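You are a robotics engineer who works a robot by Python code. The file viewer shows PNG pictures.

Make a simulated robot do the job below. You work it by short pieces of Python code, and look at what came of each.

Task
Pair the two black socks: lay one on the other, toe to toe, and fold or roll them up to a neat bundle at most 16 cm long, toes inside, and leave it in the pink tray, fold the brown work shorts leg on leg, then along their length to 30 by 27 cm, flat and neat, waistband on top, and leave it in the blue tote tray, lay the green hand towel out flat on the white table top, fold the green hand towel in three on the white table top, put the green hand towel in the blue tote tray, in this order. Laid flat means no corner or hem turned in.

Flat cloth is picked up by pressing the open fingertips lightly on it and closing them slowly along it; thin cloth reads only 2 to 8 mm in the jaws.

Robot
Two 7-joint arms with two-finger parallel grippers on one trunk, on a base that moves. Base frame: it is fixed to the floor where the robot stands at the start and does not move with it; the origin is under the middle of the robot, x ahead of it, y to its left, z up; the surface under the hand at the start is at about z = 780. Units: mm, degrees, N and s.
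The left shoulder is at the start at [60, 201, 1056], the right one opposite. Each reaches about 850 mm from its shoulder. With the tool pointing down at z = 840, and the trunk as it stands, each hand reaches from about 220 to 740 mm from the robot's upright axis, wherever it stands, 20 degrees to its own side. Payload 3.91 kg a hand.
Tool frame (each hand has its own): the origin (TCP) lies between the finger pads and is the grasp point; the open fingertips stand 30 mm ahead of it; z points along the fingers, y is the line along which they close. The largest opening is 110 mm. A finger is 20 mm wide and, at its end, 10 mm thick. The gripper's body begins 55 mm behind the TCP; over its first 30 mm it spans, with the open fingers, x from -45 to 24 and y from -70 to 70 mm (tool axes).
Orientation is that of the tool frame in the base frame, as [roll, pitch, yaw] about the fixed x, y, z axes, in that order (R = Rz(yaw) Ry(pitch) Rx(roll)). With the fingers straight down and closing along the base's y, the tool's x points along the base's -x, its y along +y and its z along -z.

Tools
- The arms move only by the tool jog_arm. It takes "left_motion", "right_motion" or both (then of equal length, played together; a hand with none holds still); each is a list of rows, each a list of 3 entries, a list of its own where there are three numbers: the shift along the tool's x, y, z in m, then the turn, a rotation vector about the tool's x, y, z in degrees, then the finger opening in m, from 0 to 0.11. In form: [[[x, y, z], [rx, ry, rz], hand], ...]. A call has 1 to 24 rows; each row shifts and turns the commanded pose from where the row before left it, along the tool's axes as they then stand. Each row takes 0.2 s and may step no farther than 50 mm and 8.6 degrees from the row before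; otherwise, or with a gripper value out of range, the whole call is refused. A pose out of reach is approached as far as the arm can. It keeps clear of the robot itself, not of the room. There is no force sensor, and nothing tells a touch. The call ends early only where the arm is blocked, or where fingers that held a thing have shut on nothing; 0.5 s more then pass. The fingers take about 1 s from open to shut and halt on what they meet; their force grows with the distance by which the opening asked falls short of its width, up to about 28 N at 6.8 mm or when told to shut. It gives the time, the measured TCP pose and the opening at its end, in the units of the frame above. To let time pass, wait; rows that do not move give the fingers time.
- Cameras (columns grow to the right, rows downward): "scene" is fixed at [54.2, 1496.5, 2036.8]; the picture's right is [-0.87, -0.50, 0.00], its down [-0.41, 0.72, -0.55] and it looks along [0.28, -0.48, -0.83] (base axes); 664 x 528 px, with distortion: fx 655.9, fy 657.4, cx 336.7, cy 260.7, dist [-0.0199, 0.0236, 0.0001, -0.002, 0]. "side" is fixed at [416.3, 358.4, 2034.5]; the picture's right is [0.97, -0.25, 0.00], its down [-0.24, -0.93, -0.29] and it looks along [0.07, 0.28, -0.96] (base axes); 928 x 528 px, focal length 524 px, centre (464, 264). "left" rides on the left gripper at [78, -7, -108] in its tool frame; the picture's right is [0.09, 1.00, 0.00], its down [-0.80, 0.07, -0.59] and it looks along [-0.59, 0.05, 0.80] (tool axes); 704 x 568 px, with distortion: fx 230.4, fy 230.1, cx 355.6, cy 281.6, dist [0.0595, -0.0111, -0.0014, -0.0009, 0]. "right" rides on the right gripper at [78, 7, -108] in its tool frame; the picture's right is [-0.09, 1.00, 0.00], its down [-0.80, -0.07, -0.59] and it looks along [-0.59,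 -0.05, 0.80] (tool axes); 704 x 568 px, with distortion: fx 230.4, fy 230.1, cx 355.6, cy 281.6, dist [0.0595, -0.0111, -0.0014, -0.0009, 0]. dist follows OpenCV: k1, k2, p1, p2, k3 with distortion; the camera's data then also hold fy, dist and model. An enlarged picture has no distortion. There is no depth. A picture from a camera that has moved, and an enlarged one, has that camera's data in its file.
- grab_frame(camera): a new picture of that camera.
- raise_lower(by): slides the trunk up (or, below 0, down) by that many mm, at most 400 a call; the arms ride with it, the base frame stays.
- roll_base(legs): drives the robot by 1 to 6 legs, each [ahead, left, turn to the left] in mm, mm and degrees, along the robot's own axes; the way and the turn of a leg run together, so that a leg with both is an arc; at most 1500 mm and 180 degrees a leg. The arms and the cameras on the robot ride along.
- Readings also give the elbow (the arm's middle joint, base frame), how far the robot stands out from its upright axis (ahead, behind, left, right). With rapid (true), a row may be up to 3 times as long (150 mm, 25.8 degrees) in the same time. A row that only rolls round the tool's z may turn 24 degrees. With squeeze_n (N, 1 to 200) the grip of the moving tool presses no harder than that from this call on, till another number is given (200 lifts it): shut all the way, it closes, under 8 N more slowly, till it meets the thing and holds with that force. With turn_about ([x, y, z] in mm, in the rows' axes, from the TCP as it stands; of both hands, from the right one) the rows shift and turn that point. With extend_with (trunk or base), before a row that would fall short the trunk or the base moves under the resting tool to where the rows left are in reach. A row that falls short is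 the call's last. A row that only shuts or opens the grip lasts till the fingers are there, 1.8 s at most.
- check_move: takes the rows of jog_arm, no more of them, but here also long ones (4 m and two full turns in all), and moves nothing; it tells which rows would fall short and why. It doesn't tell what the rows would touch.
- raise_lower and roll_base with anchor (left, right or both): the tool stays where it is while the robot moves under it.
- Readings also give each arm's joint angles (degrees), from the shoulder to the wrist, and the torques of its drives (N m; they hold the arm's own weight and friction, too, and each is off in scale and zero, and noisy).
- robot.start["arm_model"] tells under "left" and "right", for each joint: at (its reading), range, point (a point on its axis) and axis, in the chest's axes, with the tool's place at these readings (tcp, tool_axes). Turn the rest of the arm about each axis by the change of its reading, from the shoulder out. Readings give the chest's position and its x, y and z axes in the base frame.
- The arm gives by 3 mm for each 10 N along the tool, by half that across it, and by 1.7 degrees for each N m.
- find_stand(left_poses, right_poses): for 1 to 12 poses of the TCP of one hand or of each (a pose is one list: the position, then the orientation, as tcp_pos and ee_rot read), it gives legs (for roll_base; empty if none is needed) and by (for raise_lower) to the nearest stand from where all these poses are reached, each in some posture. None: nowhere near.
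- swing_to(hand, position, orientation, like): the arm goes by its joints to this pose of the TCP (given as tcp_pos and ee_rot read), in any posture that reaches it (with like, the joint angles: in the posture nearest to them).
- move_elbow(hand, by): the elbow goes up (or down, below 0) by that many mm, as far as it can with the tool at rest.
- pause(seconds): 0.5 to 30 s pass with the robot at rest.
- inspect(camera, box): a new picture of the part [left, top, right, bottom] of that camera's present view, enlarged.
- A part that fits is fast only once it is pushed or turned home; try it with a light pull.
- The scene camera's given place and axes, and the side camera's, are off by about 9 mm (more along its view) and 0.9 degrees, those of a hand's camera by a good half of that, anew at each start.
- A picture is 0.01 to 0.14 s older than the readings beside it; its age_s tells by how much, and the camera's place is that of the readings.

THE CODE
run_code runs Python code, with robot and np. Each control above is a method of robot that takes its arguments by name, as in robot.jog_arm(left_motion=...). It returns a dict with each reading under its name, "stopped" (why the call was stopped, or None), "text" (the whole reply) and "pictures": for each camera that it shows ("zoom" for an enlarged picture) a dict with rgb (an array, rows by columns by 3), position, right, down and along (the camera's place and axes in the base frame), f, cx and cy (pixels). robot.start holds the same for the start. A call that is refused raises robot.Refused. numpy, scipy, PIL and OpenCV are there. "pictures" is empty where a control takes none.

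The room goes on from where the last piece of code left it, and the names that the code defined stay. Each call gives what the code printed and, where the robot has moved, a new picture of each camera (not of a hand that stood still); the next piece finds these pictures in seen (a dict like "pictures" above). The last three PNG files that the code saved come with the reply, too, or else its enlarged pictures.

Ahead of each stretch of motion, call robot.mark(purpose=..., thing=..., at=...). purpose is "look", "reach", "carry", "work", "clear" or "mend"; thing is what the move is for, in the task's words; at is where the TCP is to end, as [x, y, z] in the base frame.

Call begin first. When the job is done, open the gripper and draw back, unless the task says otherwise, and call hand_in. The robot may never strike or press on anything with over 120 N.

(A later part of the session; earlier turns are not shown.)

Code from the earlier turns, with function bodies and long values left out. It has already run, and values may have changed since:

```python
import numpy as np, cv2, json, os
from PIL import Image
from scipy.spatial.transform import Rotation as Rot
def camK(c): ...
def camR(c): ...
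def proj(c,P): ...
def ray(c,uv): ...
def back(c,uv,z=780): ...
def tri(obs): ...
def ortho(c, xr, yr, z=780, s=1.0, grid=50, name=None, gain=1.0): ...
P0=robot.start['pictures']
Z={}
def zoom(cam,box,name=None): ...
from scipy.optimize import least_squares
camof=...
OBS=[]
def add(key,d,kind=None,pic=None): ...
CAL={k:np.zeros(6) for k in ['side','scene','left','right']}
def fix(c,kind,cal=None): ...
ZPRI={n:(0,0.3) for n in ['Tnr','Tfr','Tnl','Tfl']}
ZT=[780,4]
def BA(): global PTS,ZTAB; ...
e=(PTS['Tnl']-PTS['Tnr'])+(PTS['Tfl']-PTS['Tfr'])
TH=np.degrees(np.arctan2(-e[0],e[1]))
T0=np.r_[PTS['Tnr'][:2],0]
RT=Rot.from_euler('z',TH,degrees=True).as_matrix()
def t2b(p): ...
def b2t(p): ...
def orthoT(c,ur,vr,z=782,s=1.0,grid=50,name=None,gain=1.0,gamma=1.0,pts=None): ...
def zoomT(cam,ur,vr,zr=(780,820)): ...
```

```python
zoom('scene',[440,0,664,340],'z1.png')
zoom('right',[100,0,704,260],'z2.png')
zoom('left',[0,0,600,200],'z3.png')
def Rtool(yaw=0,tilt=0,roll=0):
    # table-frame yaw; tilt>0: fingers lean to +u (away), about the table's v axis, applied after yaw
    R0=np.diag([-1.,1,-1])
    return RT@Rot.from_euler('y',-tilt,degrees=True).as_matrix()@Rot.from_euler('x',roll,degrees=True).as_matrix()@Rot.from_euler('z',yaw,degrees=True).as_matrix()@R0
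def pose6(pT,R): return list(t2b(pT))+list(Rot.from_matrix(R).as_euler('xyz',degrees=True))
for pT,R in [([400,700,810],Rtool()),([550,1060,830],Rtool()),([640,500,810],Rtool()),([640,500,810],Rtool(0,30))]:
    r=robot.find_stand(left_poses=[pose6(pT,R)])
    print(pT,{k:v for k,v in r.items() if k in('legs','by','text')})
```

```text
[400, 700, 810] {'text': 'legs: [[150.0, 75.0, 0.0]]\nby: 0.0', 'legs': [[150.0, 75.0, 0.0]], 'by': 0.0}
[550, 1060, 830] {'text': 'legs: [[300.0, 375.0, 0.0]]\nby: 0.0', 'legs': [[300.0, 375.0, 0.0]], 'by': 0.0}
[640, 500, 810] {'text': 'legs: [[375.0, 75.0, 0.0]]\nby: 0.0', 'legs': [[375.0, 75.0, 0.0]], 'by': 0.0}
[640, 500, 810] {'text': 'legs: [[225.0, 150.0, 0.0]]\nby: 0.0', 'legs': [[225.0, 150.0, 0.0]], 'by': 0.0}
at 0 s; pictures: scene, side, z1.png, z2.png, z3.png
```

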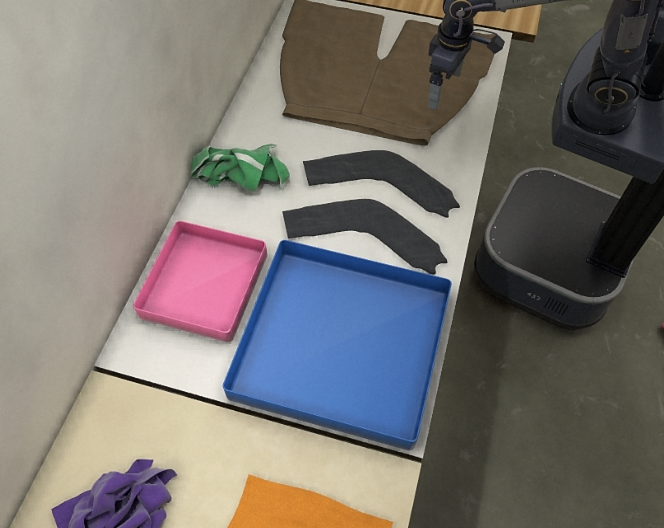

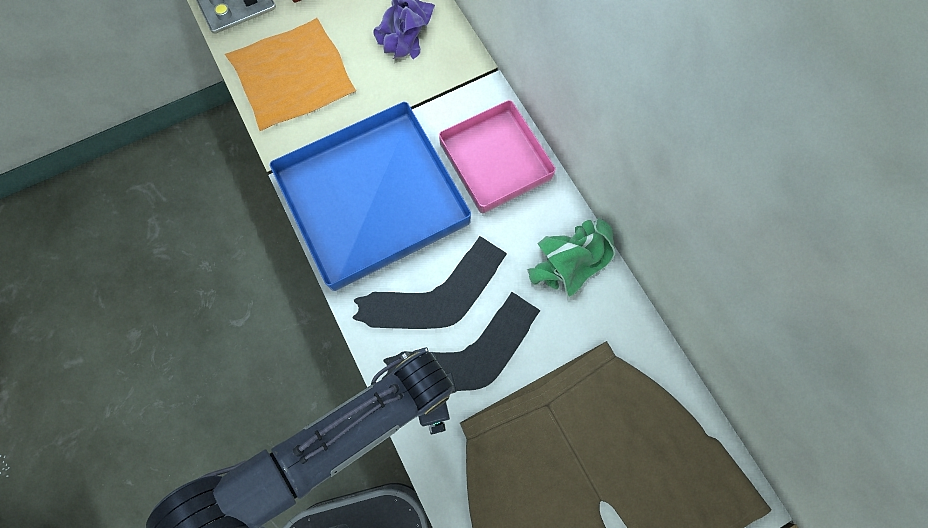

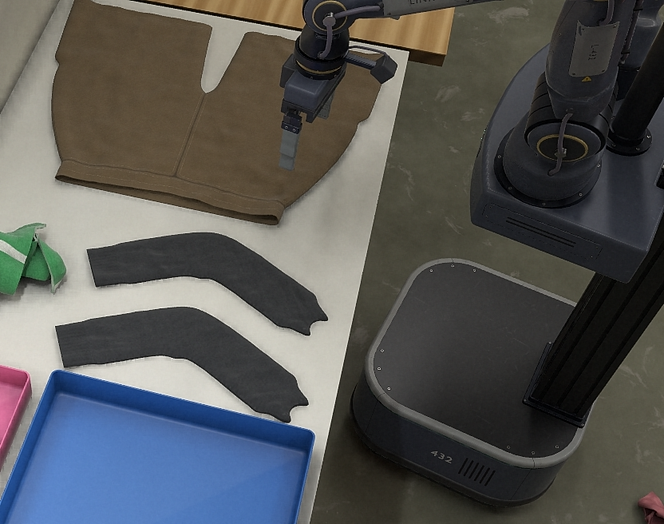

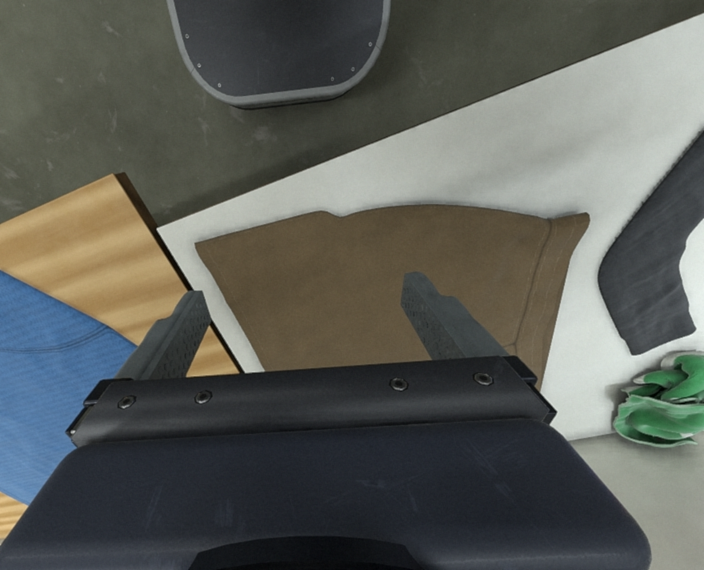

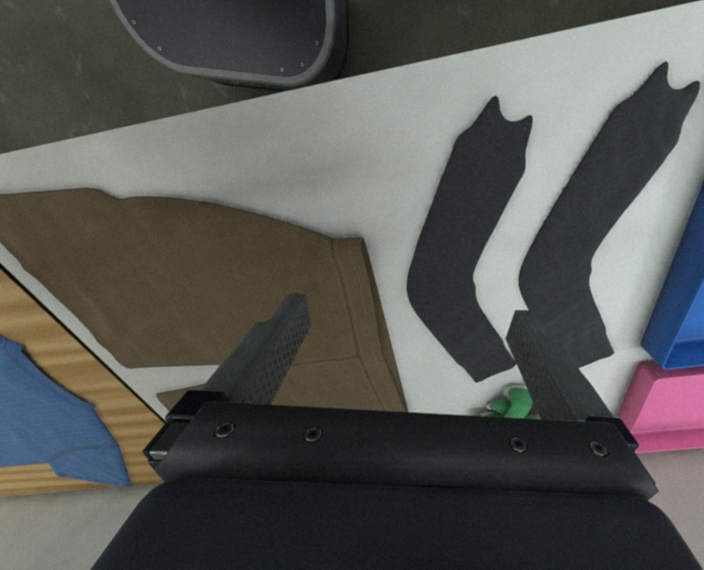

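```python
c=fix(zoom('scene',[530,0,664,200],'z1.png'),'scene')
cz=c
cs=fix(zoom('side',[120,400,480,528],'z2.png'),'side')
c1=fix(zoom('scene',[440,0,664,340]),'scene')
def aty(c,uv,y):
    d=ray(c,uv)[0]; p=c['position']; return p+d*(y-p[1])/d[1]
for n,uv in dict(botfront=(472,219),botrear=(627,281),topfront=(478,192),toprear=(640,252),frontright=(530,62)).items():
    print(n,[aty(c1,uv,y).round(0) for y in ((200,240,280) if n!='frontright' else (-200,-240,-280))])
for z in (250,300,350):
    print(z,[back(c1,uv,z).round(0)[:2] for uv in [(366,370),(400,300),(445,260),(560,296),(450,445),(530,465),(583,430),(530,400),(583,420)]])
```

```text
botfront [array([135., 200., 791.]), array([132., 240., 829.]), array([130., 280., 868.])]
botrear [array([-127.,  200.,  786.]), array([-122.,  240.,  824.]), array([-116.,  280.,  863.])]
topfront [array([142., 200., 850.]), array([140., 240., 887.]), array([137., 280., 924.])]
toprear [array([-120.,  200.,  852.]), array([-115.,  240.,  888.]), array([-110.,  280.,  925.])]
frontright [array([ 171., -200.,  819.]), array([ 174., -240.,  790.]), array([ 176., -280.,  761.])]
250 [array([223., 176.]), array([230., -42.]), array([ 183., -206.]), array([ -82., -233.]), array([  0., 265.]), array([-158.,  229.]), array([-229.,   93.]), array([-110.,   75.]), array([-222.,   69.])]
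300 [array([219., 212.]), array([225.,   1.]), array([ 179., -158.]), array([ -79., -185.]), array([  2., 299.]), array([-152.,  265.]), array([-221.,  133.]), array([-105.,  115.]), array([-214.,  109.])]
350 [array([214., 249.]), array([220.,  44.]), array([ 176., -111.]), array([ -75., -137.]), array([  3., 334.]), array([-146.,  300.]), array([-213.,  172.]), array([-101.,  155.]), array([-207.,  149.])]
at 0 s; pictures: z1.png, z2.png
```

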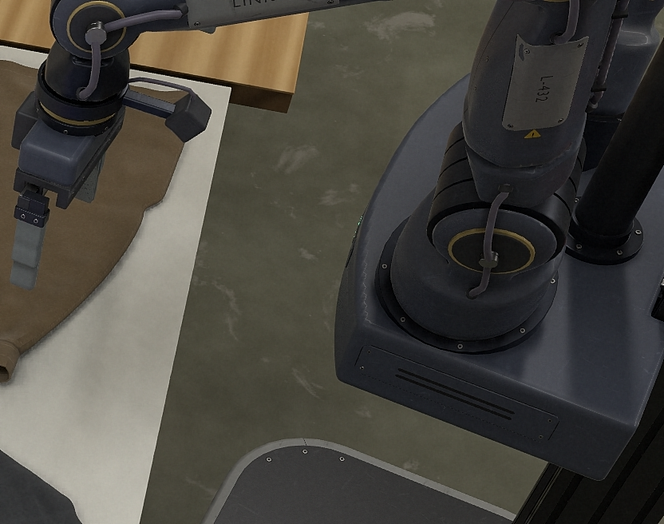

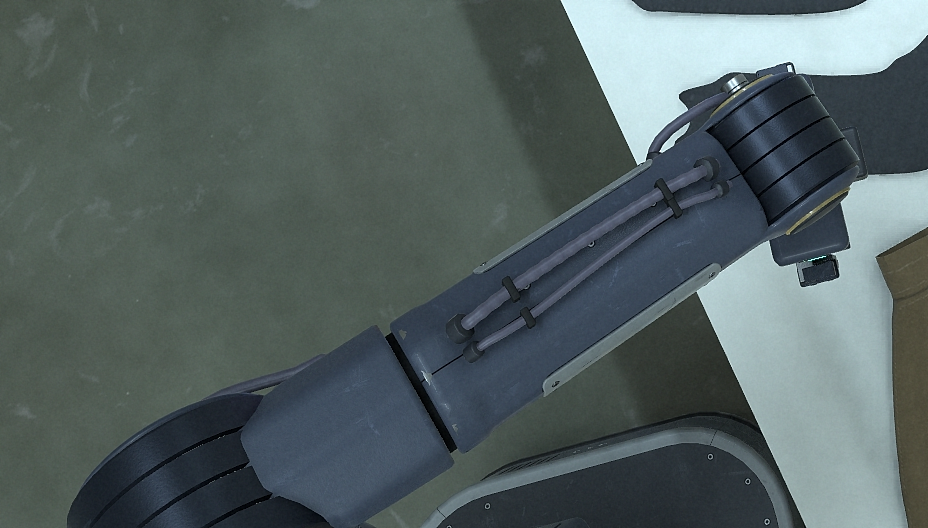

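```python
from scipy.interpolate import PchipInterpolator
from scipy.spatial.transform import Slerp
print([back(cz,uv,888).round(0)[:2] for uv in [(340,300),(352,250),(370,200),(400,150),(430,110),(462,80)]])
LAST=robot.start
CMD={}
def meas(h,r=None):
    r=r or LAST
    return np.array(r[h+'_tcp_pos'],float),Rot.from_euler('xyz',r[h+'_ee_rot'],degrees=True).as_matrix()
def sync(hs=('left','right')):
    for h in hs:
        p,R=meas(h); o=CMD[h][2] if h in CMD else LAST[h+'_opening']
        CMD[h]=[p,R,o]
sync()
def stand():
    x,y,a=LAST['robot x, y, heading']; return b2t([x,y,0])[:2],a-TH
def status():
    for h in('left','right'):
        p,R=meas(h); d=p-CMD[h][0]
        print(h,'T',b2t(p).round(1),'err',(d@RT).round(1),'ang',round(np.degrees(Rot.from_matrix(R.T@CMD[h][1]).magnitude()),1),'open',LAST[h+'_opening'],'q',np.round(LAST[h+'_joint angles']).astype(int),'tq',LAST[h+'_joint torques'])
    s=stand(); print('stand',s[0].round(1),round(s[1],1),'chest z',LAST['chest position'][2],'t',LAST['time_s'],'stopped',LAST['stopped'])
def K(p,R=None,o=None): return (None if p is None else np.array(p,float),R,o)   # key pose, table frame
def plan(keys,v=40,a=7.5,do=25,ease=True,w=None):
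    # keys: {hand:[K,...]} equal counts; v may be a list per segment (mm per row)
    hs=list(keys); n=len(keys[hs[0]]); D={}
    for h in hs:
        P=[CMD[h][0]];Rs=[CMD[h][1]];O=[CMD[h][2]]
        for p,R,o in keys[h]:
            P.append(P[-1] if p is None else t2b(p)); Rs.append(Rs[-1] if R is None else R); O.append(O[-1] if o is None else o)
        D[h]=(np.array(P),Rot.from_matrix(np.array(Rs)),np.array(O,float))
    vv=np.broadcast_to(v,(n,))
    dt=np.full(n,1e-3)
    for h in hs:
        P,Rs,O=D[h]
        dt=np.maximum(dt,np.linalg.norm(np.diff(P,axis=0),axis=1)/vv)
        dt=np.maximum(dt,np.degrees((Rs[:-1].inv()*Rs[1:]).magnitude())/a)
        dt=np.maximum(dt,np.abs(np.diff(O))/do)
    t=np.r_[0,np.cumsum(dt)]
    N=max(1,int(np.ceil(t[-1]+(1 if ease and t[-1]>2 else 0))))
    while True:
        wts=np.ones(N)
        if ease and N>3: wts[0]=wts[-1]=0.5
        s=np.minimum(np.cumsum(wts)/wts.sum()*t[-1],t[-1])
        out={};ok=True
        for h in hs:
            P,Rs,O=D[h]
            PP=PchipInterpolator(t,P)(s); RR=Slerp(t,Rs)(s); OO=np.interp(s,t,O)
            out[h]=[(PP[i],RR[i].as_matrix(),OO[i]) for i in range(N)]
            rows=torows(h,out[h])
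            if max(np.linalg.norm(r[0]) for r in rows)>0.0495 or max(np.linalg.norm(r[1]) for r in rows)>8.5: ok=False
        if ok: return out
        N+=1
def torows(h,seq,start=None):
    p,R,o=start or CMD[h]; rows=[]
    for p2,R2,o2 in seq:
        rows.append([list(map(float,R.T@(p2-p)/1000)),list(map(float,Rot.from_matrix(R.T@R2).as_rotvec(degrees=True))),float(np.clip(o2,0,110))/1000])
        p,R=p2,R2
    return rows
def check(tr):
    n=len(next(iter(tr.values()))); idx=list(range(n)) if n<=24 else list(np.unique(np.linspace(0,n-1,24).round().astype(int)))
    r=robot.check_move(**{h+'_motion':torows(h,[s[i] for i in idx]) for h,s in tr.items()})
    print('check',n,'rows:',r['text']); return r
def run(tr,**kw):
    global LAST
    n=len(next(iter(tr.values()))); k=int(np.ceil(n/24)); m=int(np.ceil(n/k))
    for i in range(0,n,m):
        r=robot.jog_arm(**{h+'_motion':torows(h,s[i:i+m]) for h,s in tr.items()},**kw)
        LAST=r
        for h,s in tr.items(): CMD[h]=list(s[min(n,i+m)-1])
        if r['stopped'] or 'short' in r['text']:
            print('!!',r['text']); sync(list(tr)); raise RuntimeError('move stopped')
    return r
def mark(purpose,thing,pT): robot.mark(purpose=purpose,thing=thing,at=[float(round(x,1)) for x in t2b(pT)])
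def leg_to(u,v,hd=0):
    x,y,a=LAST['robot x, y, heading']; d=t2b([u,v,0])[:2]-[x,y]
    d=Rot.from_euler('z',-a,degrees=True).as_matrix()[:2,:2]@d
    th=np.radians(hd+TH-a)
    if abs(th)>1e-4:
        V=np.array([[np.sin(th),-(1-np.cos(th))],[1-np.cos(th),np.sin(th)]])/th; d=np.linalg.solve(V,d)
    return [float(d[0]),float(d[1]),float(np.degrees(th))]
def pic(cam): return fix(robot.grab_frame(camera=cam)['pictures'][cam],cam)
a=orthoT(fix(Z['s2'],'scene'),(0,480),(530,930),s=2,z=783,grid=20,name='o1.png')
b=orthoT(fix(Z['s1'],'side'),(0,480),(530,930),s=2,z=783,grid=20,name='o2.png')
```

```text
[array([157., 213.]), array([170., 143.]), array([178.,  67.]), array([175., -19.]), array([168., -93.]), array([ 153., -156.])]
at 0 s; pictures: o1.png, o2.png
```

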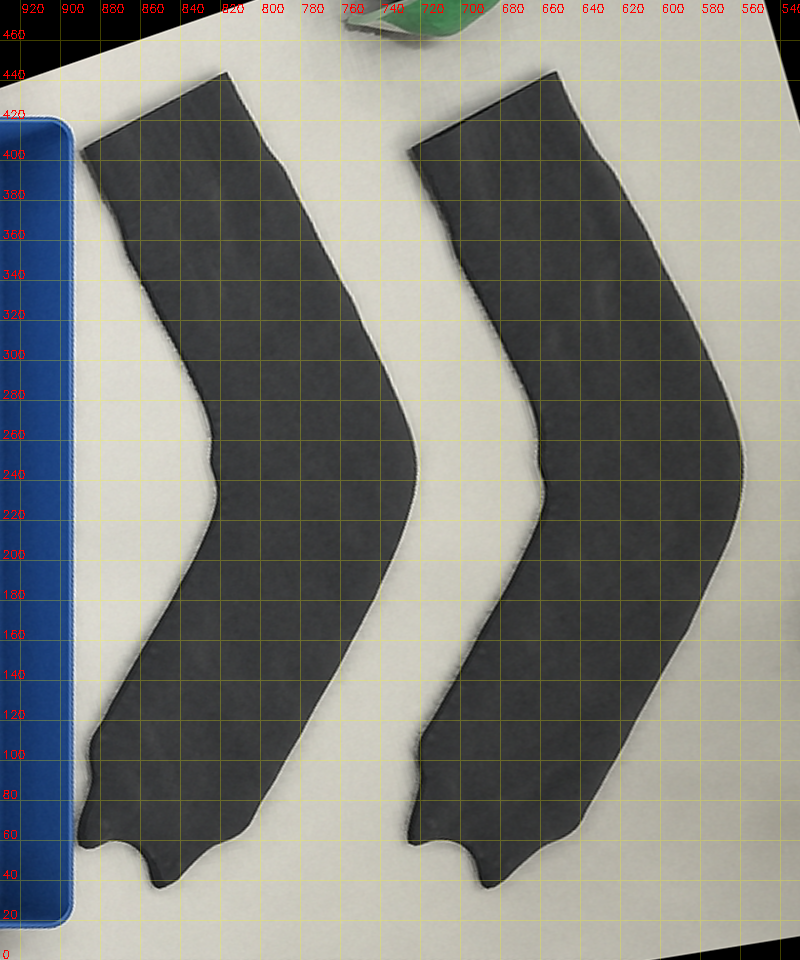

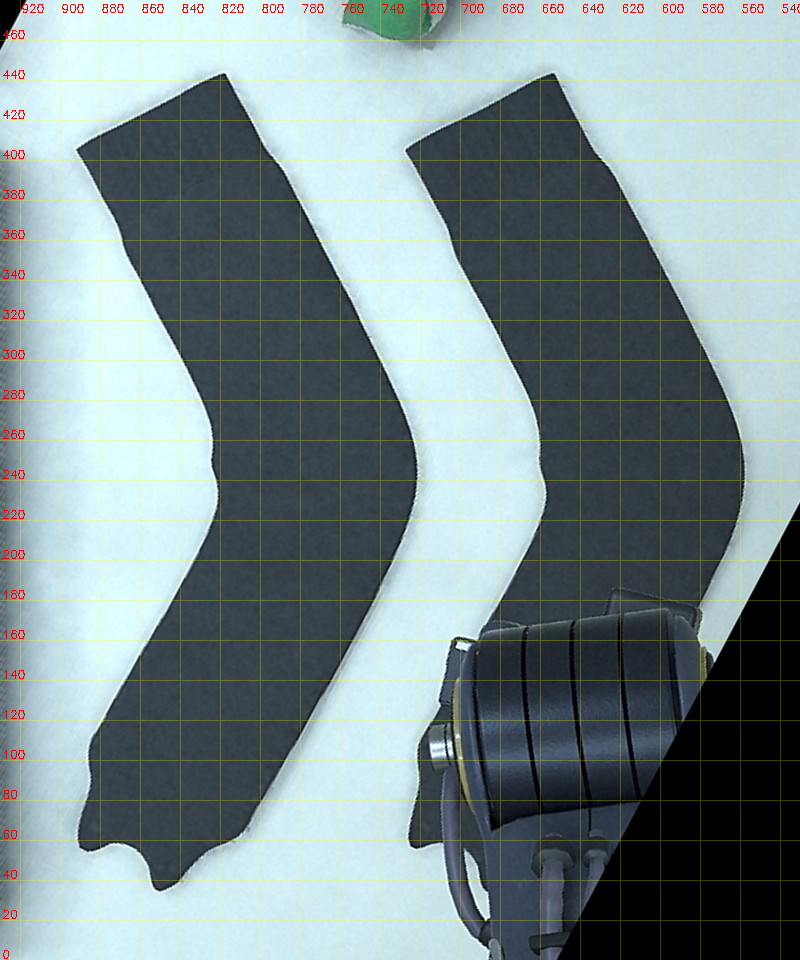

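```python
ST1=np.array([-200,780,0.])
dl=np.array([-0.885,-0.465,0]); df=np.array([0.872,-0.49,0])
cuffB=np.array([424.5,690,0]); toeB=np.array([58,698,0])
gL=cuffB+45*dl; gR=toeB+45*df
RL=Rtool(-62.3); RR=Rtool(60.7)
def relnow(pT,R,st):
    x,y,a=LAST['robot x, y, heading']; Rz=Rot.from_euler('z',a,degrees=True).as_matrix()
    return b2t(Rz@(np.array(pT)-st)+[x,y,0]), Rz@RT.T@R
pl,Rl=relnow(gL+[0,0,930],RL,ST1); pr,Rr=relnow(gR+[0,0,930],RR,ST1)
tr=plan({'left':[K(pl,Rl,56)],'right':[K(pr,Rr,56)]},v=45)
r=check(tr)
```

```text
check 15 rows: every row is in reach
at 0 s; pictures: scene, side
```

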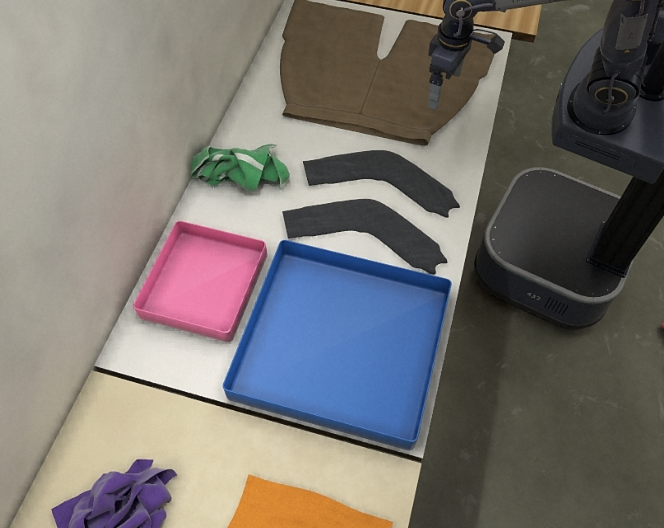

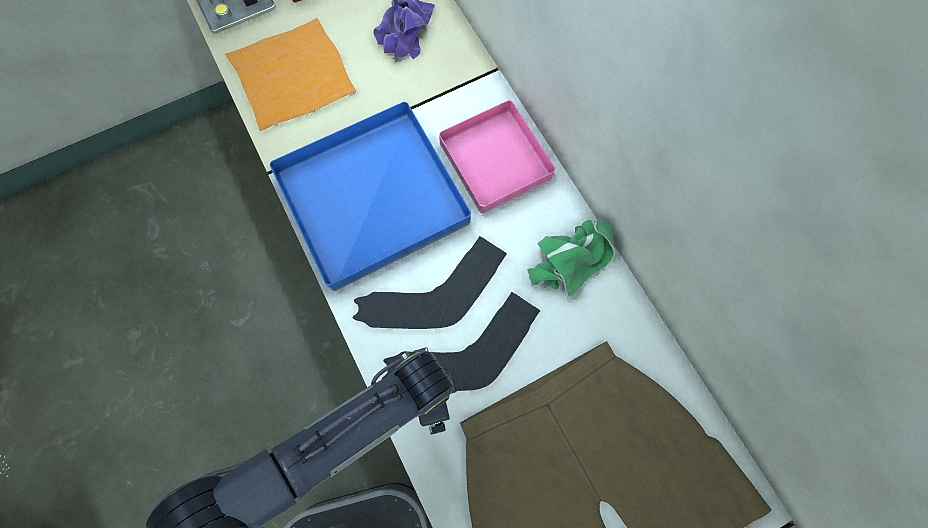

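```python
mark('reach','black sock',pl)
r=run(tr); status(); print(r['text'])
```

```text
left T [202.6   6.6 931.5] err [-1.7 -0.6  1.5] ang 0.2 open 55.0 q [-29  75   9  38 -26  80 -23] tq [-6.34, -19.81, 0.64, -5.94, 0.0, 0.02, 0.05]
right T [-75.   80.9 930.3] err [-1.6 -0.7  0.3] ang 0.2 open 55.0 q [-26  20   1 132 -28  41 -10] tq [-2.37, -5.87, 0.97, -3.99, 0.08, 0.13, -0.01]
stand [-337.8  252.7] -13.6 chest z 1055.7 t 4.7 stopped None
time_s: 4.7
left_tcp_pos: [582.9, -113.7, 931.5]
left_ee_rot: [-179.9, -0.1, 117.5]
left_opening: 55.0
left_joint angles: [-29.0, 74.7, 8.9, 38.3, -25.9, 79.7, -22.7]
left_joint torques: [-6.34, -19.81, 0.64, -5.94, 0.0, 0.02, 0.05]
left_elbow: [345.0, 83.0, 1194.0]
right_tcp_pos: [295.6, -106.4, 930.3]
right_ee_rot: [179.8, 0.1, -119.4]
right_opening: 55.0
right_joint angles: [-25.5, 19.8, 1.3, 132.1, -28.4, 40.9, -10.2]
right_joint torques: [-2.37, -5.87, 0.97, -3.99, 0.08, 0.13, -0.01]
right_elbow: [163.0, -264.0, 1372.0]
left joints allow a turn about the tool's z of: [150.0, -210.0]
right joints allow a turn about the tool's z of: [270.0, -200.0]
trunk travel left (down, up): [-500.0, 90.0]
robot x, y, heading: [-0.1, -0.8, -0.1]
stands out: [640.0, 290.0, 300.0, 340.0]
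chest position: [2.1, -0.7, 1055.7]
chest axes: [[1.0, 0.0, -0.002], [0.0, 1.0, 0.0007], [0.002, -0.0007, 1.0]]
at 5 s; pictures: scene, right, left, side
```

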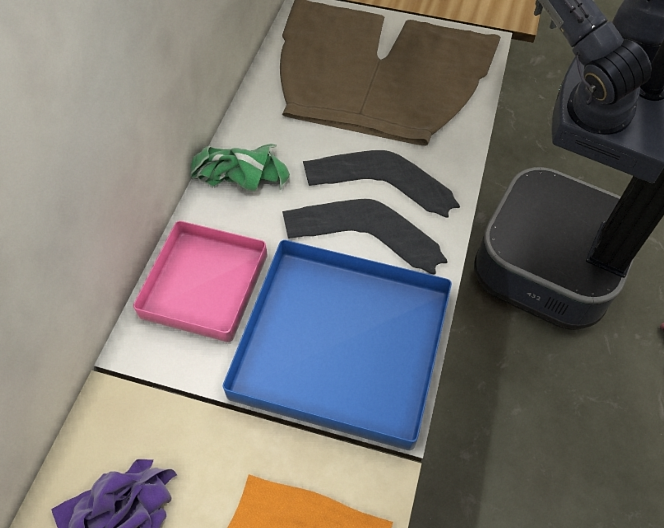

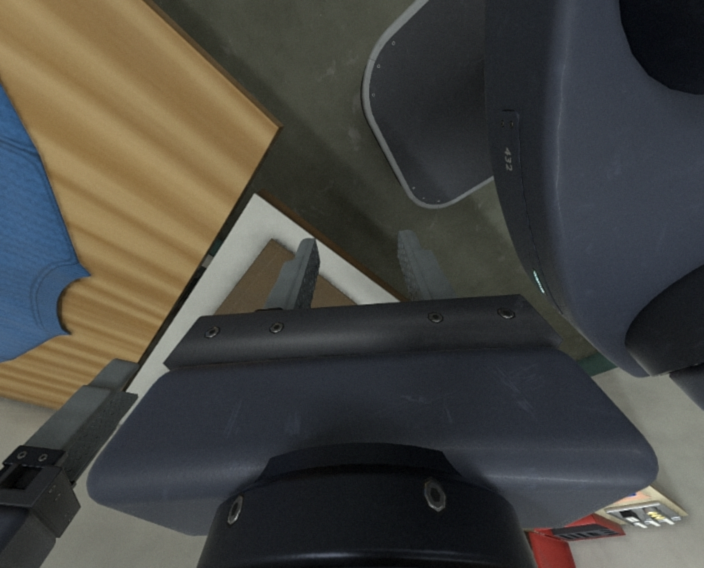

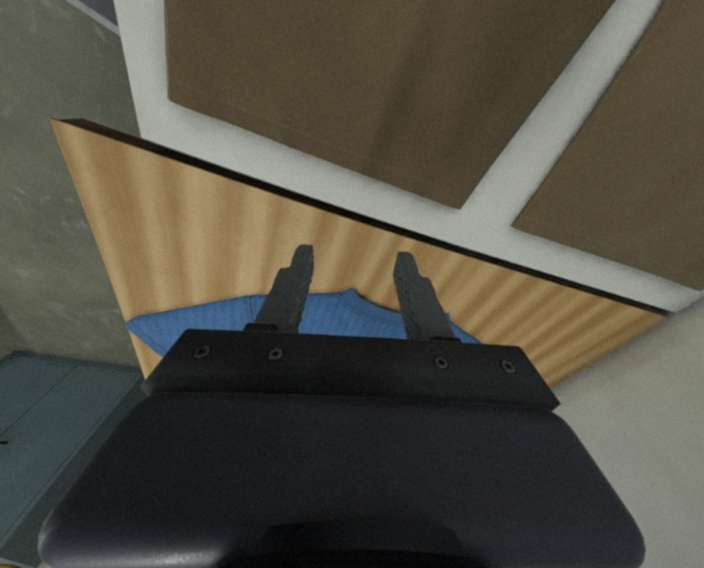

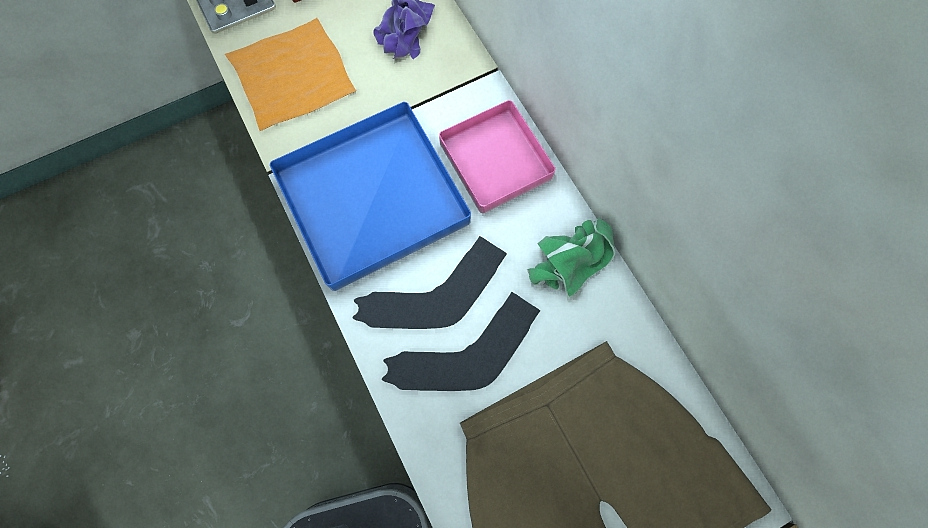

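```python
S1=dict(seen)
Z['r2']=zoom('right',[180,80,640,400],'z1.png')
Z['sc6']=zoom('scene',[265,0,530,160],'z2.png')
Z['l2']=zoom('left',[100,0,704,330],'z3.png')
Z['s6']=zoom('side',[330,215,560,410])
c=fix(Z['r2'],'right')
print(b2t(c['position']))
```

```text
[-132.27948402   28.82677451 1041.9331817 ]
at 5 s; pictures: z1.png, z2.png, z3.png
```

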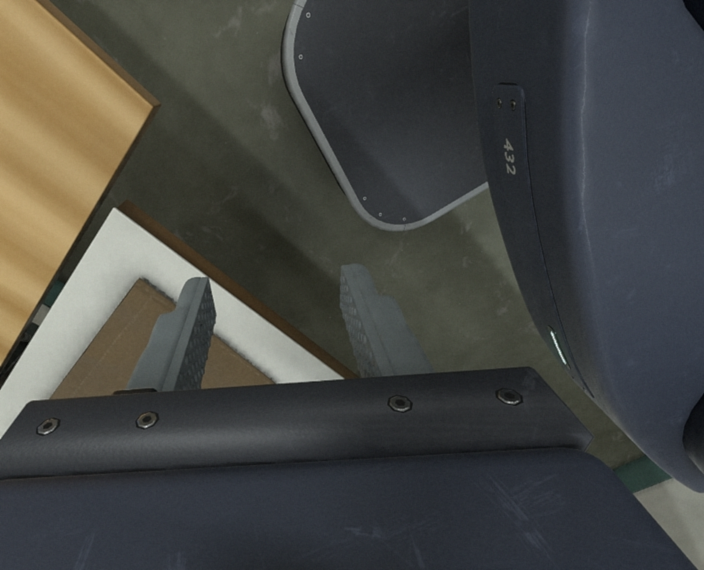

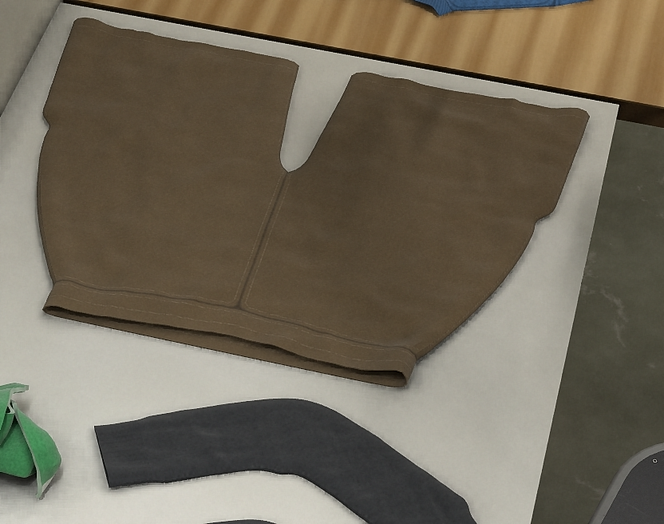

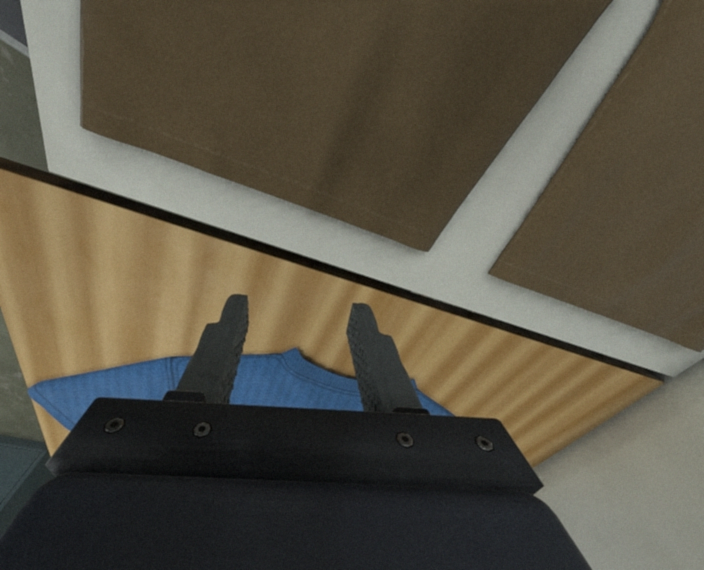

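```python
camof.update(r2='right',sc6='scene',l2='left',s6='side')
add('r2',dict(Tnr=(113,208),hemNO=(139,277),wood=(155,106)))
add('l2',dict(hemNO=(81,127),hemNI=(428,251),hemFI=(488,273)))
add('r1',dict(hemNO=(74,203)))
add('sc6',dict(hemNO=(589,116),hemNI=(352,77),hemFI=(298,66)))
add(None,dict(wood=(52,120)),'left',S1['left'])
add(None,dict(wood=(199,142)),'right',P0['right'])
ZPRI.update({n:(3,2.5) for n in ['hemNO','hemNI','hemFI']})
ZT=[780,6]
BA()
for n,p in PTS.items(): print(n,b2t(p).round(1))
print(leg_to(*ST1[:2]))
```

```text
ztab 779.9515879331684 rms 0.7211403416769868
side [ 0.45  1.81  3.4  -0.36 -0.08 -0.01]
scene [ 2.84  0.18 -7.22  0.89 -0.48 -0.15]
left [ 1.11 -4.7   0.7  -0.12  0.21 -0.24]
right [-2.18  1.65 -4.8   0.2   0.01  0.21]
AcL [403.4 890.  784.3]
AcR [441.5 817.6 783.4]
AhL [ 53.4 888.8 782.8]
AhR [ 32.8 850.8 782.7]
BcL [403.5 726.1 784.3]
BcR [441.5 652.9 782.2]
BhL [ 55.  724.2 782.7]
BhR [ 33.1 685.7 783.1]
Tfl [ 691.  1304.4  779.9]
Tfr [689.7  -2.3 780. ]
Tnl [  -5.2 1302.6  780. ]
Tnr [ -2.   -4.4 779.9]
crotch [345.  225.  781.5]
hemFI [378.6  37.6 782.3]
hemNI [312.6  37.8 782.1]
hemNO [ 28.9  35.5 785.2]
junc [343.6 452.5 785.8]
wfar [542.5 514.6 787.3]
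wood [-72.2 -15.6 776.7]
[74.50198315883306, 541.2082580042373, 13.61946926993503]
at 5 s; pictures: none, as the robot has not moved
```

```python
def drive(u,v,hd=0,**kw):
    global LAST
    x0,y0,a0=LAST['robot x, y, heading']
    r=robot.roll_base(legs=[leg_to(u,v,hd)],**kw); LAST=r
    if r['stopped']: print('!!',r['text'])
    sync(); return r
mark('reach','black sock',gL+[0,0,930])
r=drive(*ST1[:2]); status()
```

```text
left T [382.  680.8 931.5] err [0. 0. 0.] ang 0.0 open 55.0 q [-29  75   9  38 -26  80 -23] tq [-6.57, -19.16, 0.39, -6.43, 0.02, 0.01, 0.06]
right T [ 95.2 686.5 930.1] err [0. 0. 0.] ang 0.0 open 55.0 q [-26  20   1 132 -28  41 -10] tq [-1.91, -5.8, 1.15, -4.18, 0.06, -0.05, -0.05]
stand [-200.5  789.1] 0.6 chest z 1055.7 t 7.8 stopped None
at 8 s; pictures: scene, right, left, side
```

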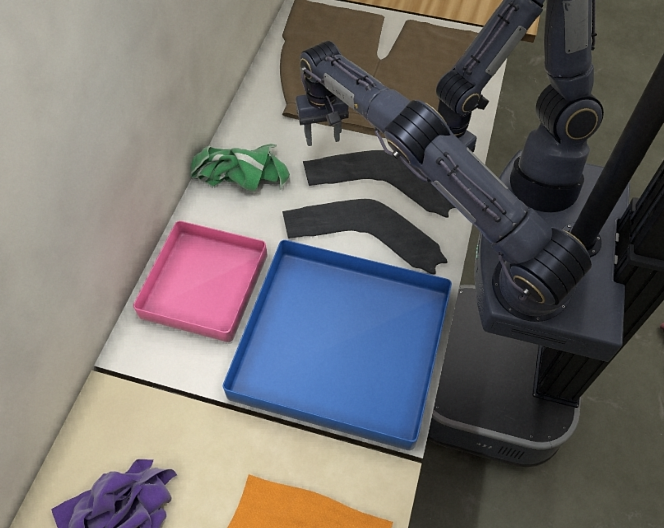

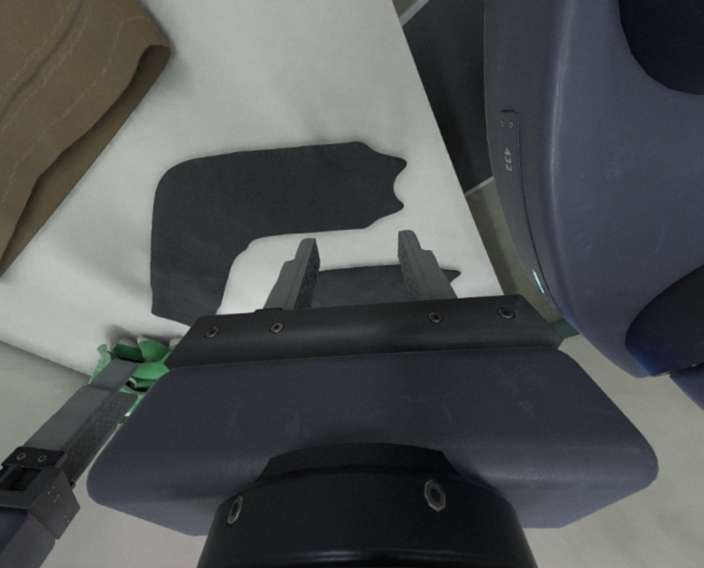

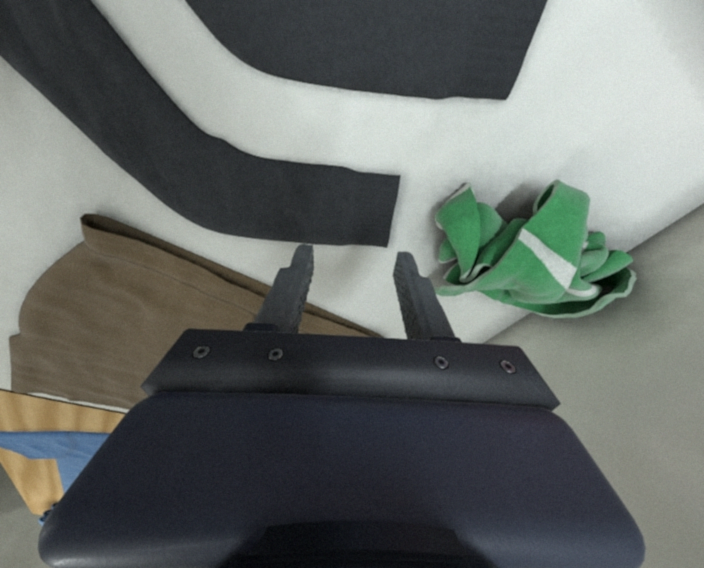

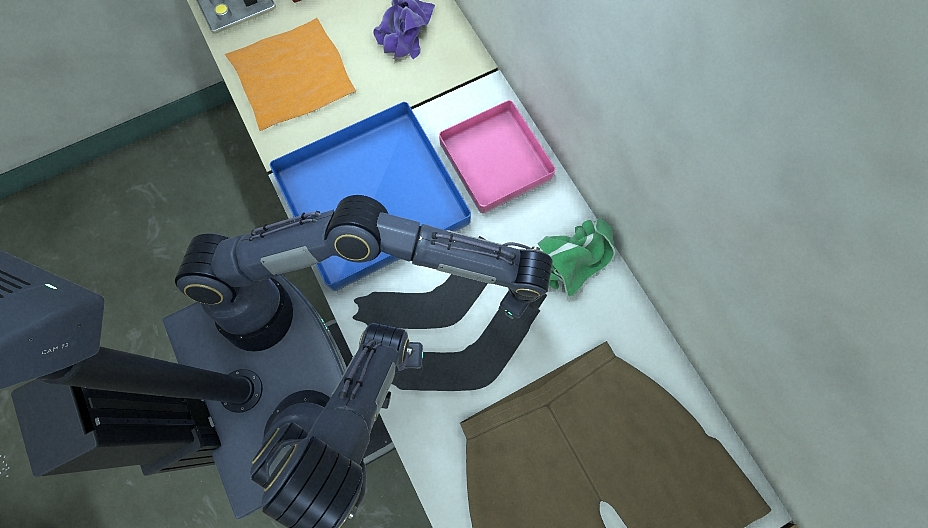

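```python
S2=dict(seen)
Z['l3']=zoom('left',[270,80,530,290],'z1.png')
Z['r3']=zoom('right',[270,110,490,290],'z2.png')
Z['l4']=zoom('left',[420,150,650,335],'z3.png')
for key,h in(('l3','left'),('r3','right')):
    p,R=meas(h); c=fix(Z[key],h)
    print(key,[proj(c,p+R@[x,y,30]).round(0) for x in(10,-10) for y in(-27.5,27.5)])
    print({n:proj(c,PTS[n]).round(0) for n in ['BcL','BcR','AcR','BhL','BhR','AhR']})
```

```text
l3 [array([120., 436.]), array([352., 453.]), array([122., 507.]), array([337., 522.])]
{'BcL': array([351., 256.]), 'BcR': array([314., 451.]), 'AcR': array([625.,  65.]), 'BhL': array([-1020.,  -741.]), 'BhR': array([-1090.,  -554.]), 'AhR': array([-2005., -3362.])}
r3 [array([151., 407.]), array([412., 386.]), array([168., 487.]), array([410., 469.])]
{'BcL': array([-183.,  687.]), 'BcR': array([-363.,  627.]), 'AcR': array([-88., 800.]), 'BhL': array([435., 299.]), 'BhR': array([443., 159.]), 'AhR': array([617., 515.])}
at 8 s; pictures: z1.png, z2.png, z3.png
```

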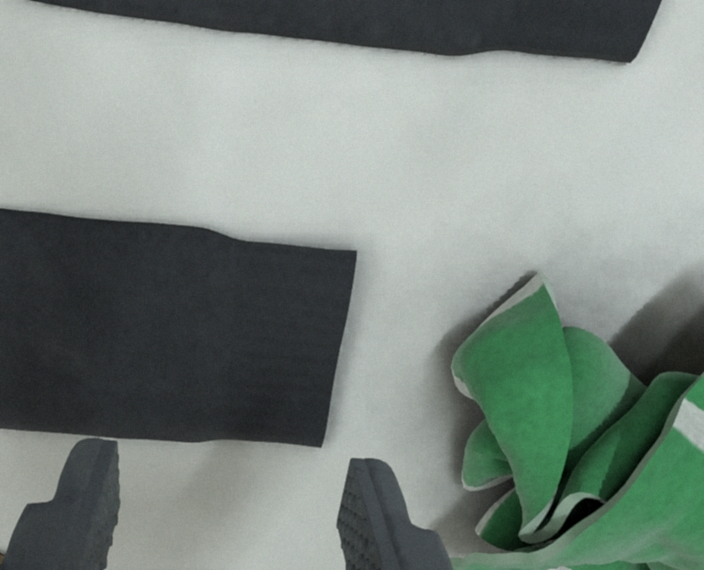

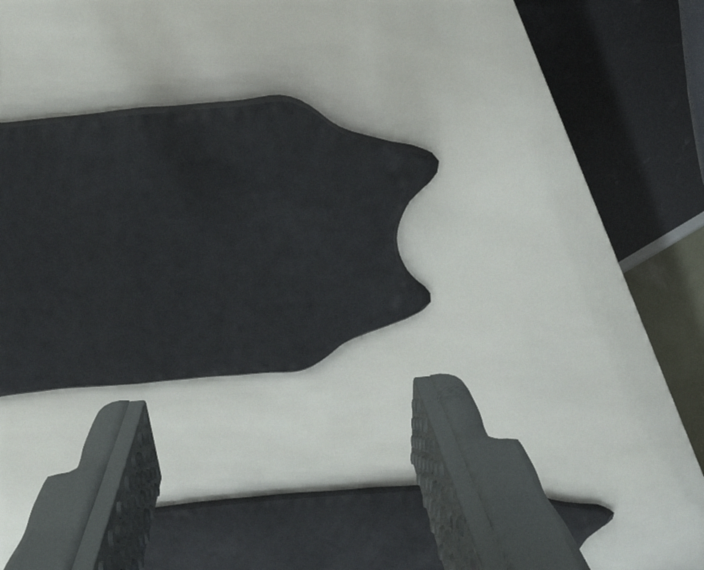

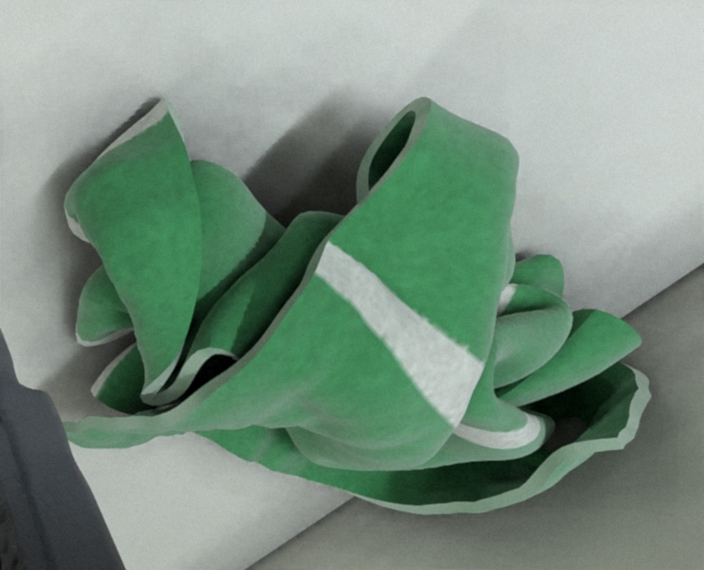

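```python
camof.update(l3='left',r3='right',l4='left')
add('l3',dict(BcL=(357,251),BcR=(322,447),AcR=(632,63)))
add('r3',dict(BhL=(431,298),BhR=(439,163),AhR=(614,513)))
KNOWN=[]
for key,h,uvs in(('l3','left',[(118,440),(350,458)]),('r3','right',[(146,400),(414,377)])):
    p,R=meas(h)
    for y,uv in zip((-27.5,27.5),uvs): KNOWN.append((h,{k:v for k,v in Z[key].items() if k!='rgb'},p+R@[10,y,30],np.array(uv,float)))
def BA():
    global PTS,ZTAB
    names=sorted({o[0] for o in OBS}); kinds=list(CAL)
    X0=[]
    for n in names:
        o=[o for o in OBS if o[0]==n][0]; X0.append(back(fix(o[2],o[1]),o[3],783))
    x0=np.r_[np.concatenate([CAL[k] for k in kinds]),780,np.ravel(X0)]
    def res(x):
        cal={k:x[6*i:6*i+6] for i,k in enumerate(kinds)}
        zt=x[24]; X=dict(zip(names,x[25:].reshape(-1,3)))
        r=[]
        for n,k,c,uv in OBS:
            r+=list((proj(fix(c,k,cal),X[n])-uv)/(1.5 if k in('side','scene') else 2.5))
        for k,c,P,uv in KNOWN:
            r+=list((proj(fix(c,k,cal),P)-uv)/3)
        for k in kinds:
            s=1 if k in('side','scene') else 0.55
            r+=list(cal[k][:3]/(np.array([5,5,8])*s))+list(cal[k][3:]/(0.55*s))
        for n,(dz,sd) in ZPRI.items():
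            if n in X: r.append((X[n][2]-zt-dz)/sd)
        r.append((zt-ZT[0])/ZT[1])
        return np.array(r)
    s=least_squares(res,x0,loss='soft_l1',f_scale=2)
    for i,k in enumerate(kinds): CAL[k]=s.x[6*i:6*i+6]
    ZTAB=s.x[24]; PTS=dict(zip(names,s.x[25:].reshape(-1,3)))
    r=res(s.x)
    print('ztab',ZTAB,'rms',np.sqrt(np.mean(r[:2*len(OBS)]**2)), 'known',r[2*len(OBS):2*len(OBS)+2*len(KNOWN)].round(1))
    for k in kinds: print(k,CAL[k].round(2))
    for i,o in enumerate(OBS):
        if np.abs(r[2*i:2*i+2]).max()>1.7: print('  big',o[0],o[1],(r[2*i:2*i+2]).round(1))
BA()
for n,p in PTS.items(): print(n,b2t(p).round(1))
print('notch',b2t(back(fix(Z['r3'],'right'),(398,238),783)))
```

```text
ztab 777.0394316605671 rms 0.4041087987517358 known [-0.2 -0.1  0.1 -0.5  0.5  0.1 -0.6  0.5]
side [ 0.78  1.37  2.68 -0.44 -0.1   0.03]
scene [  1.53   2.15 -11.88   0.94  -0.41  -0.17]
left [ 1.28 -6.17  1.71  0.08  0.1  -0.36]
right [-2.01  3.39 -2.3  -0.06 -0.07  0.09]
AcL [406.  892.9 781.5]
AcR [444.5 819.8 780.3]
AhL [ 54.9 891.5 779.8]
AhR [ 33.9 853.1 779.3]
BcL [405.9 728.6 781.2]
BcR [444.8 655.1 779.6]
BhL [ 56.4 726.1 779.4]
BhR [ 34.6 688.1 780.3]
Tfl [ 694.8 1309.1  777. ]
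Tfr [693.6  -2.2 777. ]
Tnl [  -4.3 1306.8  777. ]
Tnr [-6.00e-01 -3.30e+00  7.77e+02]
crotch [347.7 225.5 778.2]
hemFI [381.5  37.3 779.2]
hemNI [314.8  37.8 778.8]
hemNO [ 30.   36.1 782.5]
junc [346.2 453.7 782.7]
wfar [545.8 516.1 784.4]
wood [-71.  -14.6 774.3]
notch [ 56.46296647 700.37118529 783.        ]
at 8 s; pictures: none, as the robot has not moved
```

```python
cuffB=np.array([425.3,691.8,0]); toeB=np.array([56.5,700.4,0])
gL=cuffB+43*dl; gR=toeB+43*df
mark('reach','black sock',gL+[0,0,812])
tr=plan({'left':[K(gL+[0,0,850],RL),K(gL+[0,0,822]),K(gL+[0,0,812])],'right':[K(gR+[0,0,850],RR),K(gR+[0,0,822]),K(gR+[0,0,812])]},v=[40,20,6])
run(tr); status()
```

```text
left T [387.1 670.6 812.5] err [-0.2 -1.2  0.5] ang 0.2 open 55.0 q [-27  87   7  36 -27  70 -23] tq [-5.34, -18.73, -0.02, -5.75, 0.02, -0.02, 0.02]
right T [ 93.7 677.8 812.3] err [-0.3 -1.5  0.3] ang 0.3 open 54.8 q [-30  44 -15 135 -46  12   4] tq [-2.96, -7.86, 0.05, -0.8, 0.08, 0.41, -0.07]
stand [-200.6  788.7] 0.6 chest z 1055.9 t 9.4 stopped None
at 9 s; pictures: scene, right, left, side
```

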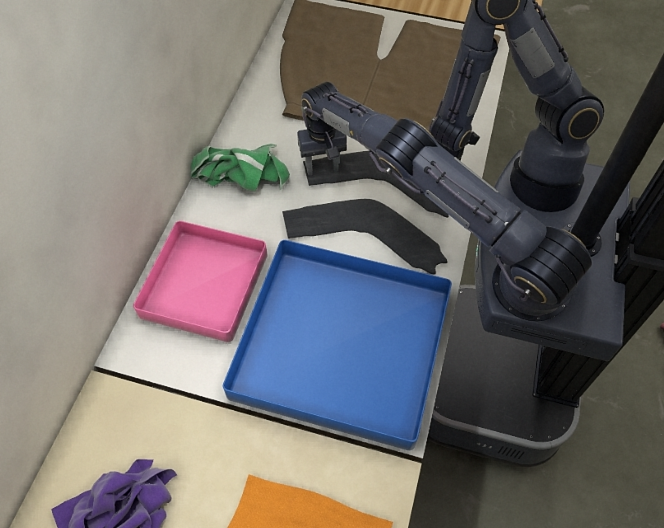

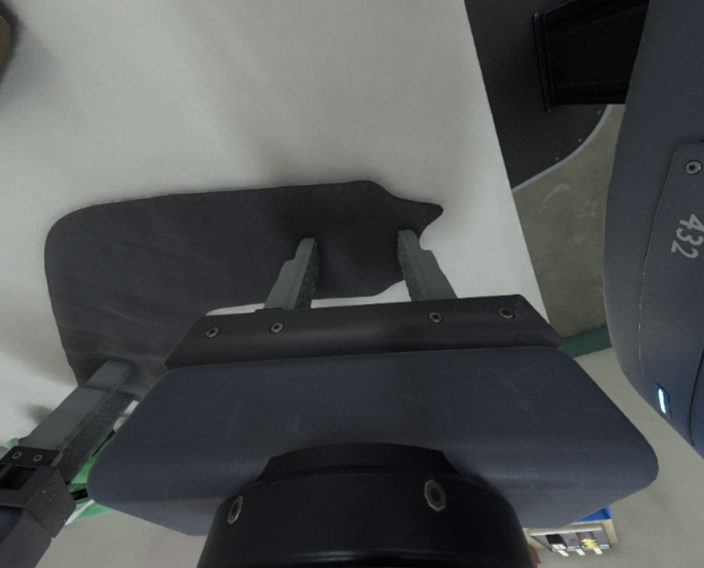

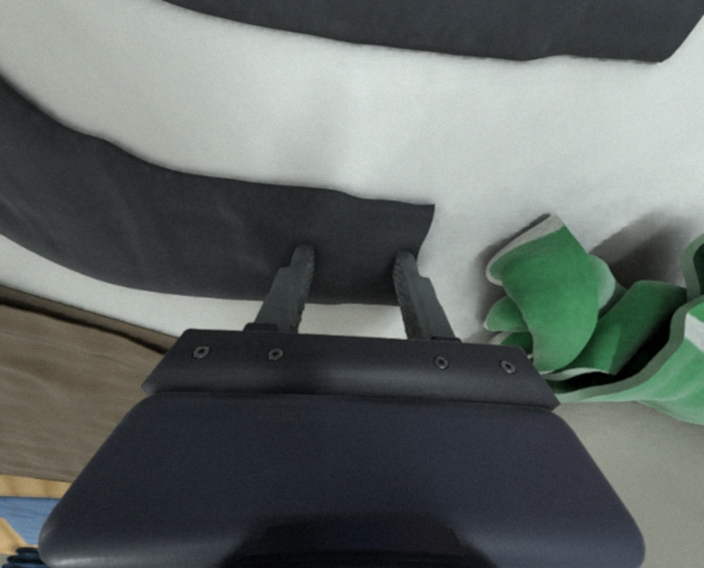

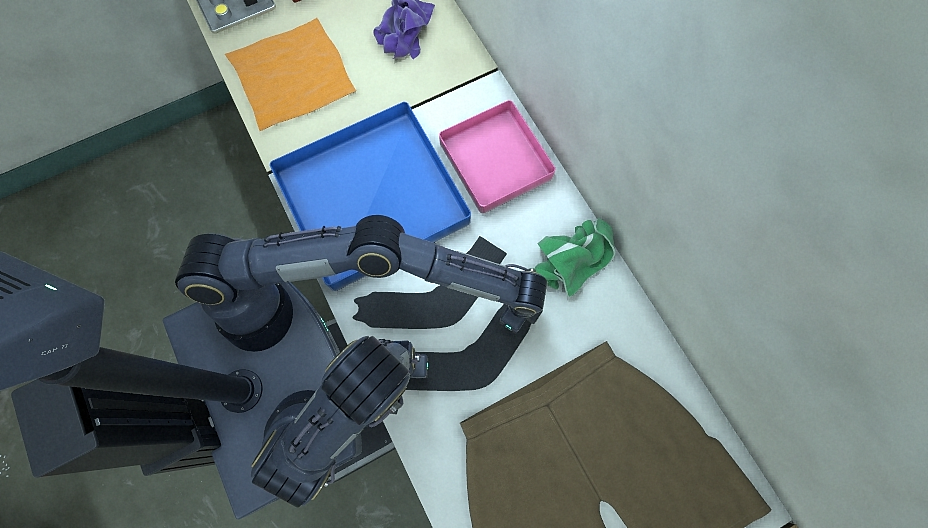

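```python
tr=plan({'left':[K(gL+[0,0,809])],'right':[K(gR+[0,0,809])]},v=3)
run(tr); status()
zoom('left',[260,170,460,320],'z1.png'); zoom('right',[260,160,460,310],'z2.png');
```

```text
left T [387.2 670.6 812.2] err [-0.1 -1.2  3.2] ang 0.2 open 55.0 q [-27  87   7  36 -27  70 -23] tq [-4.93, -16.61, 0.22, -4.63, -0.01, -0.03, 0.01]
right T [ 93.6 678.  812.2] err [-0.4 -1.3  3.2] ang 0.2 open 54.8 q [-31  45 -15 135 -46  12   4] tq [-2.37, -6.17, 0.45, -0.34, 0.1, -0.1, -0.04]
stand [-200.6  788.6] 0.6 chest z 1056.1 t 10.1 stopped None
at 10 s; pictures: scene, side, z1.png, z2.png
```

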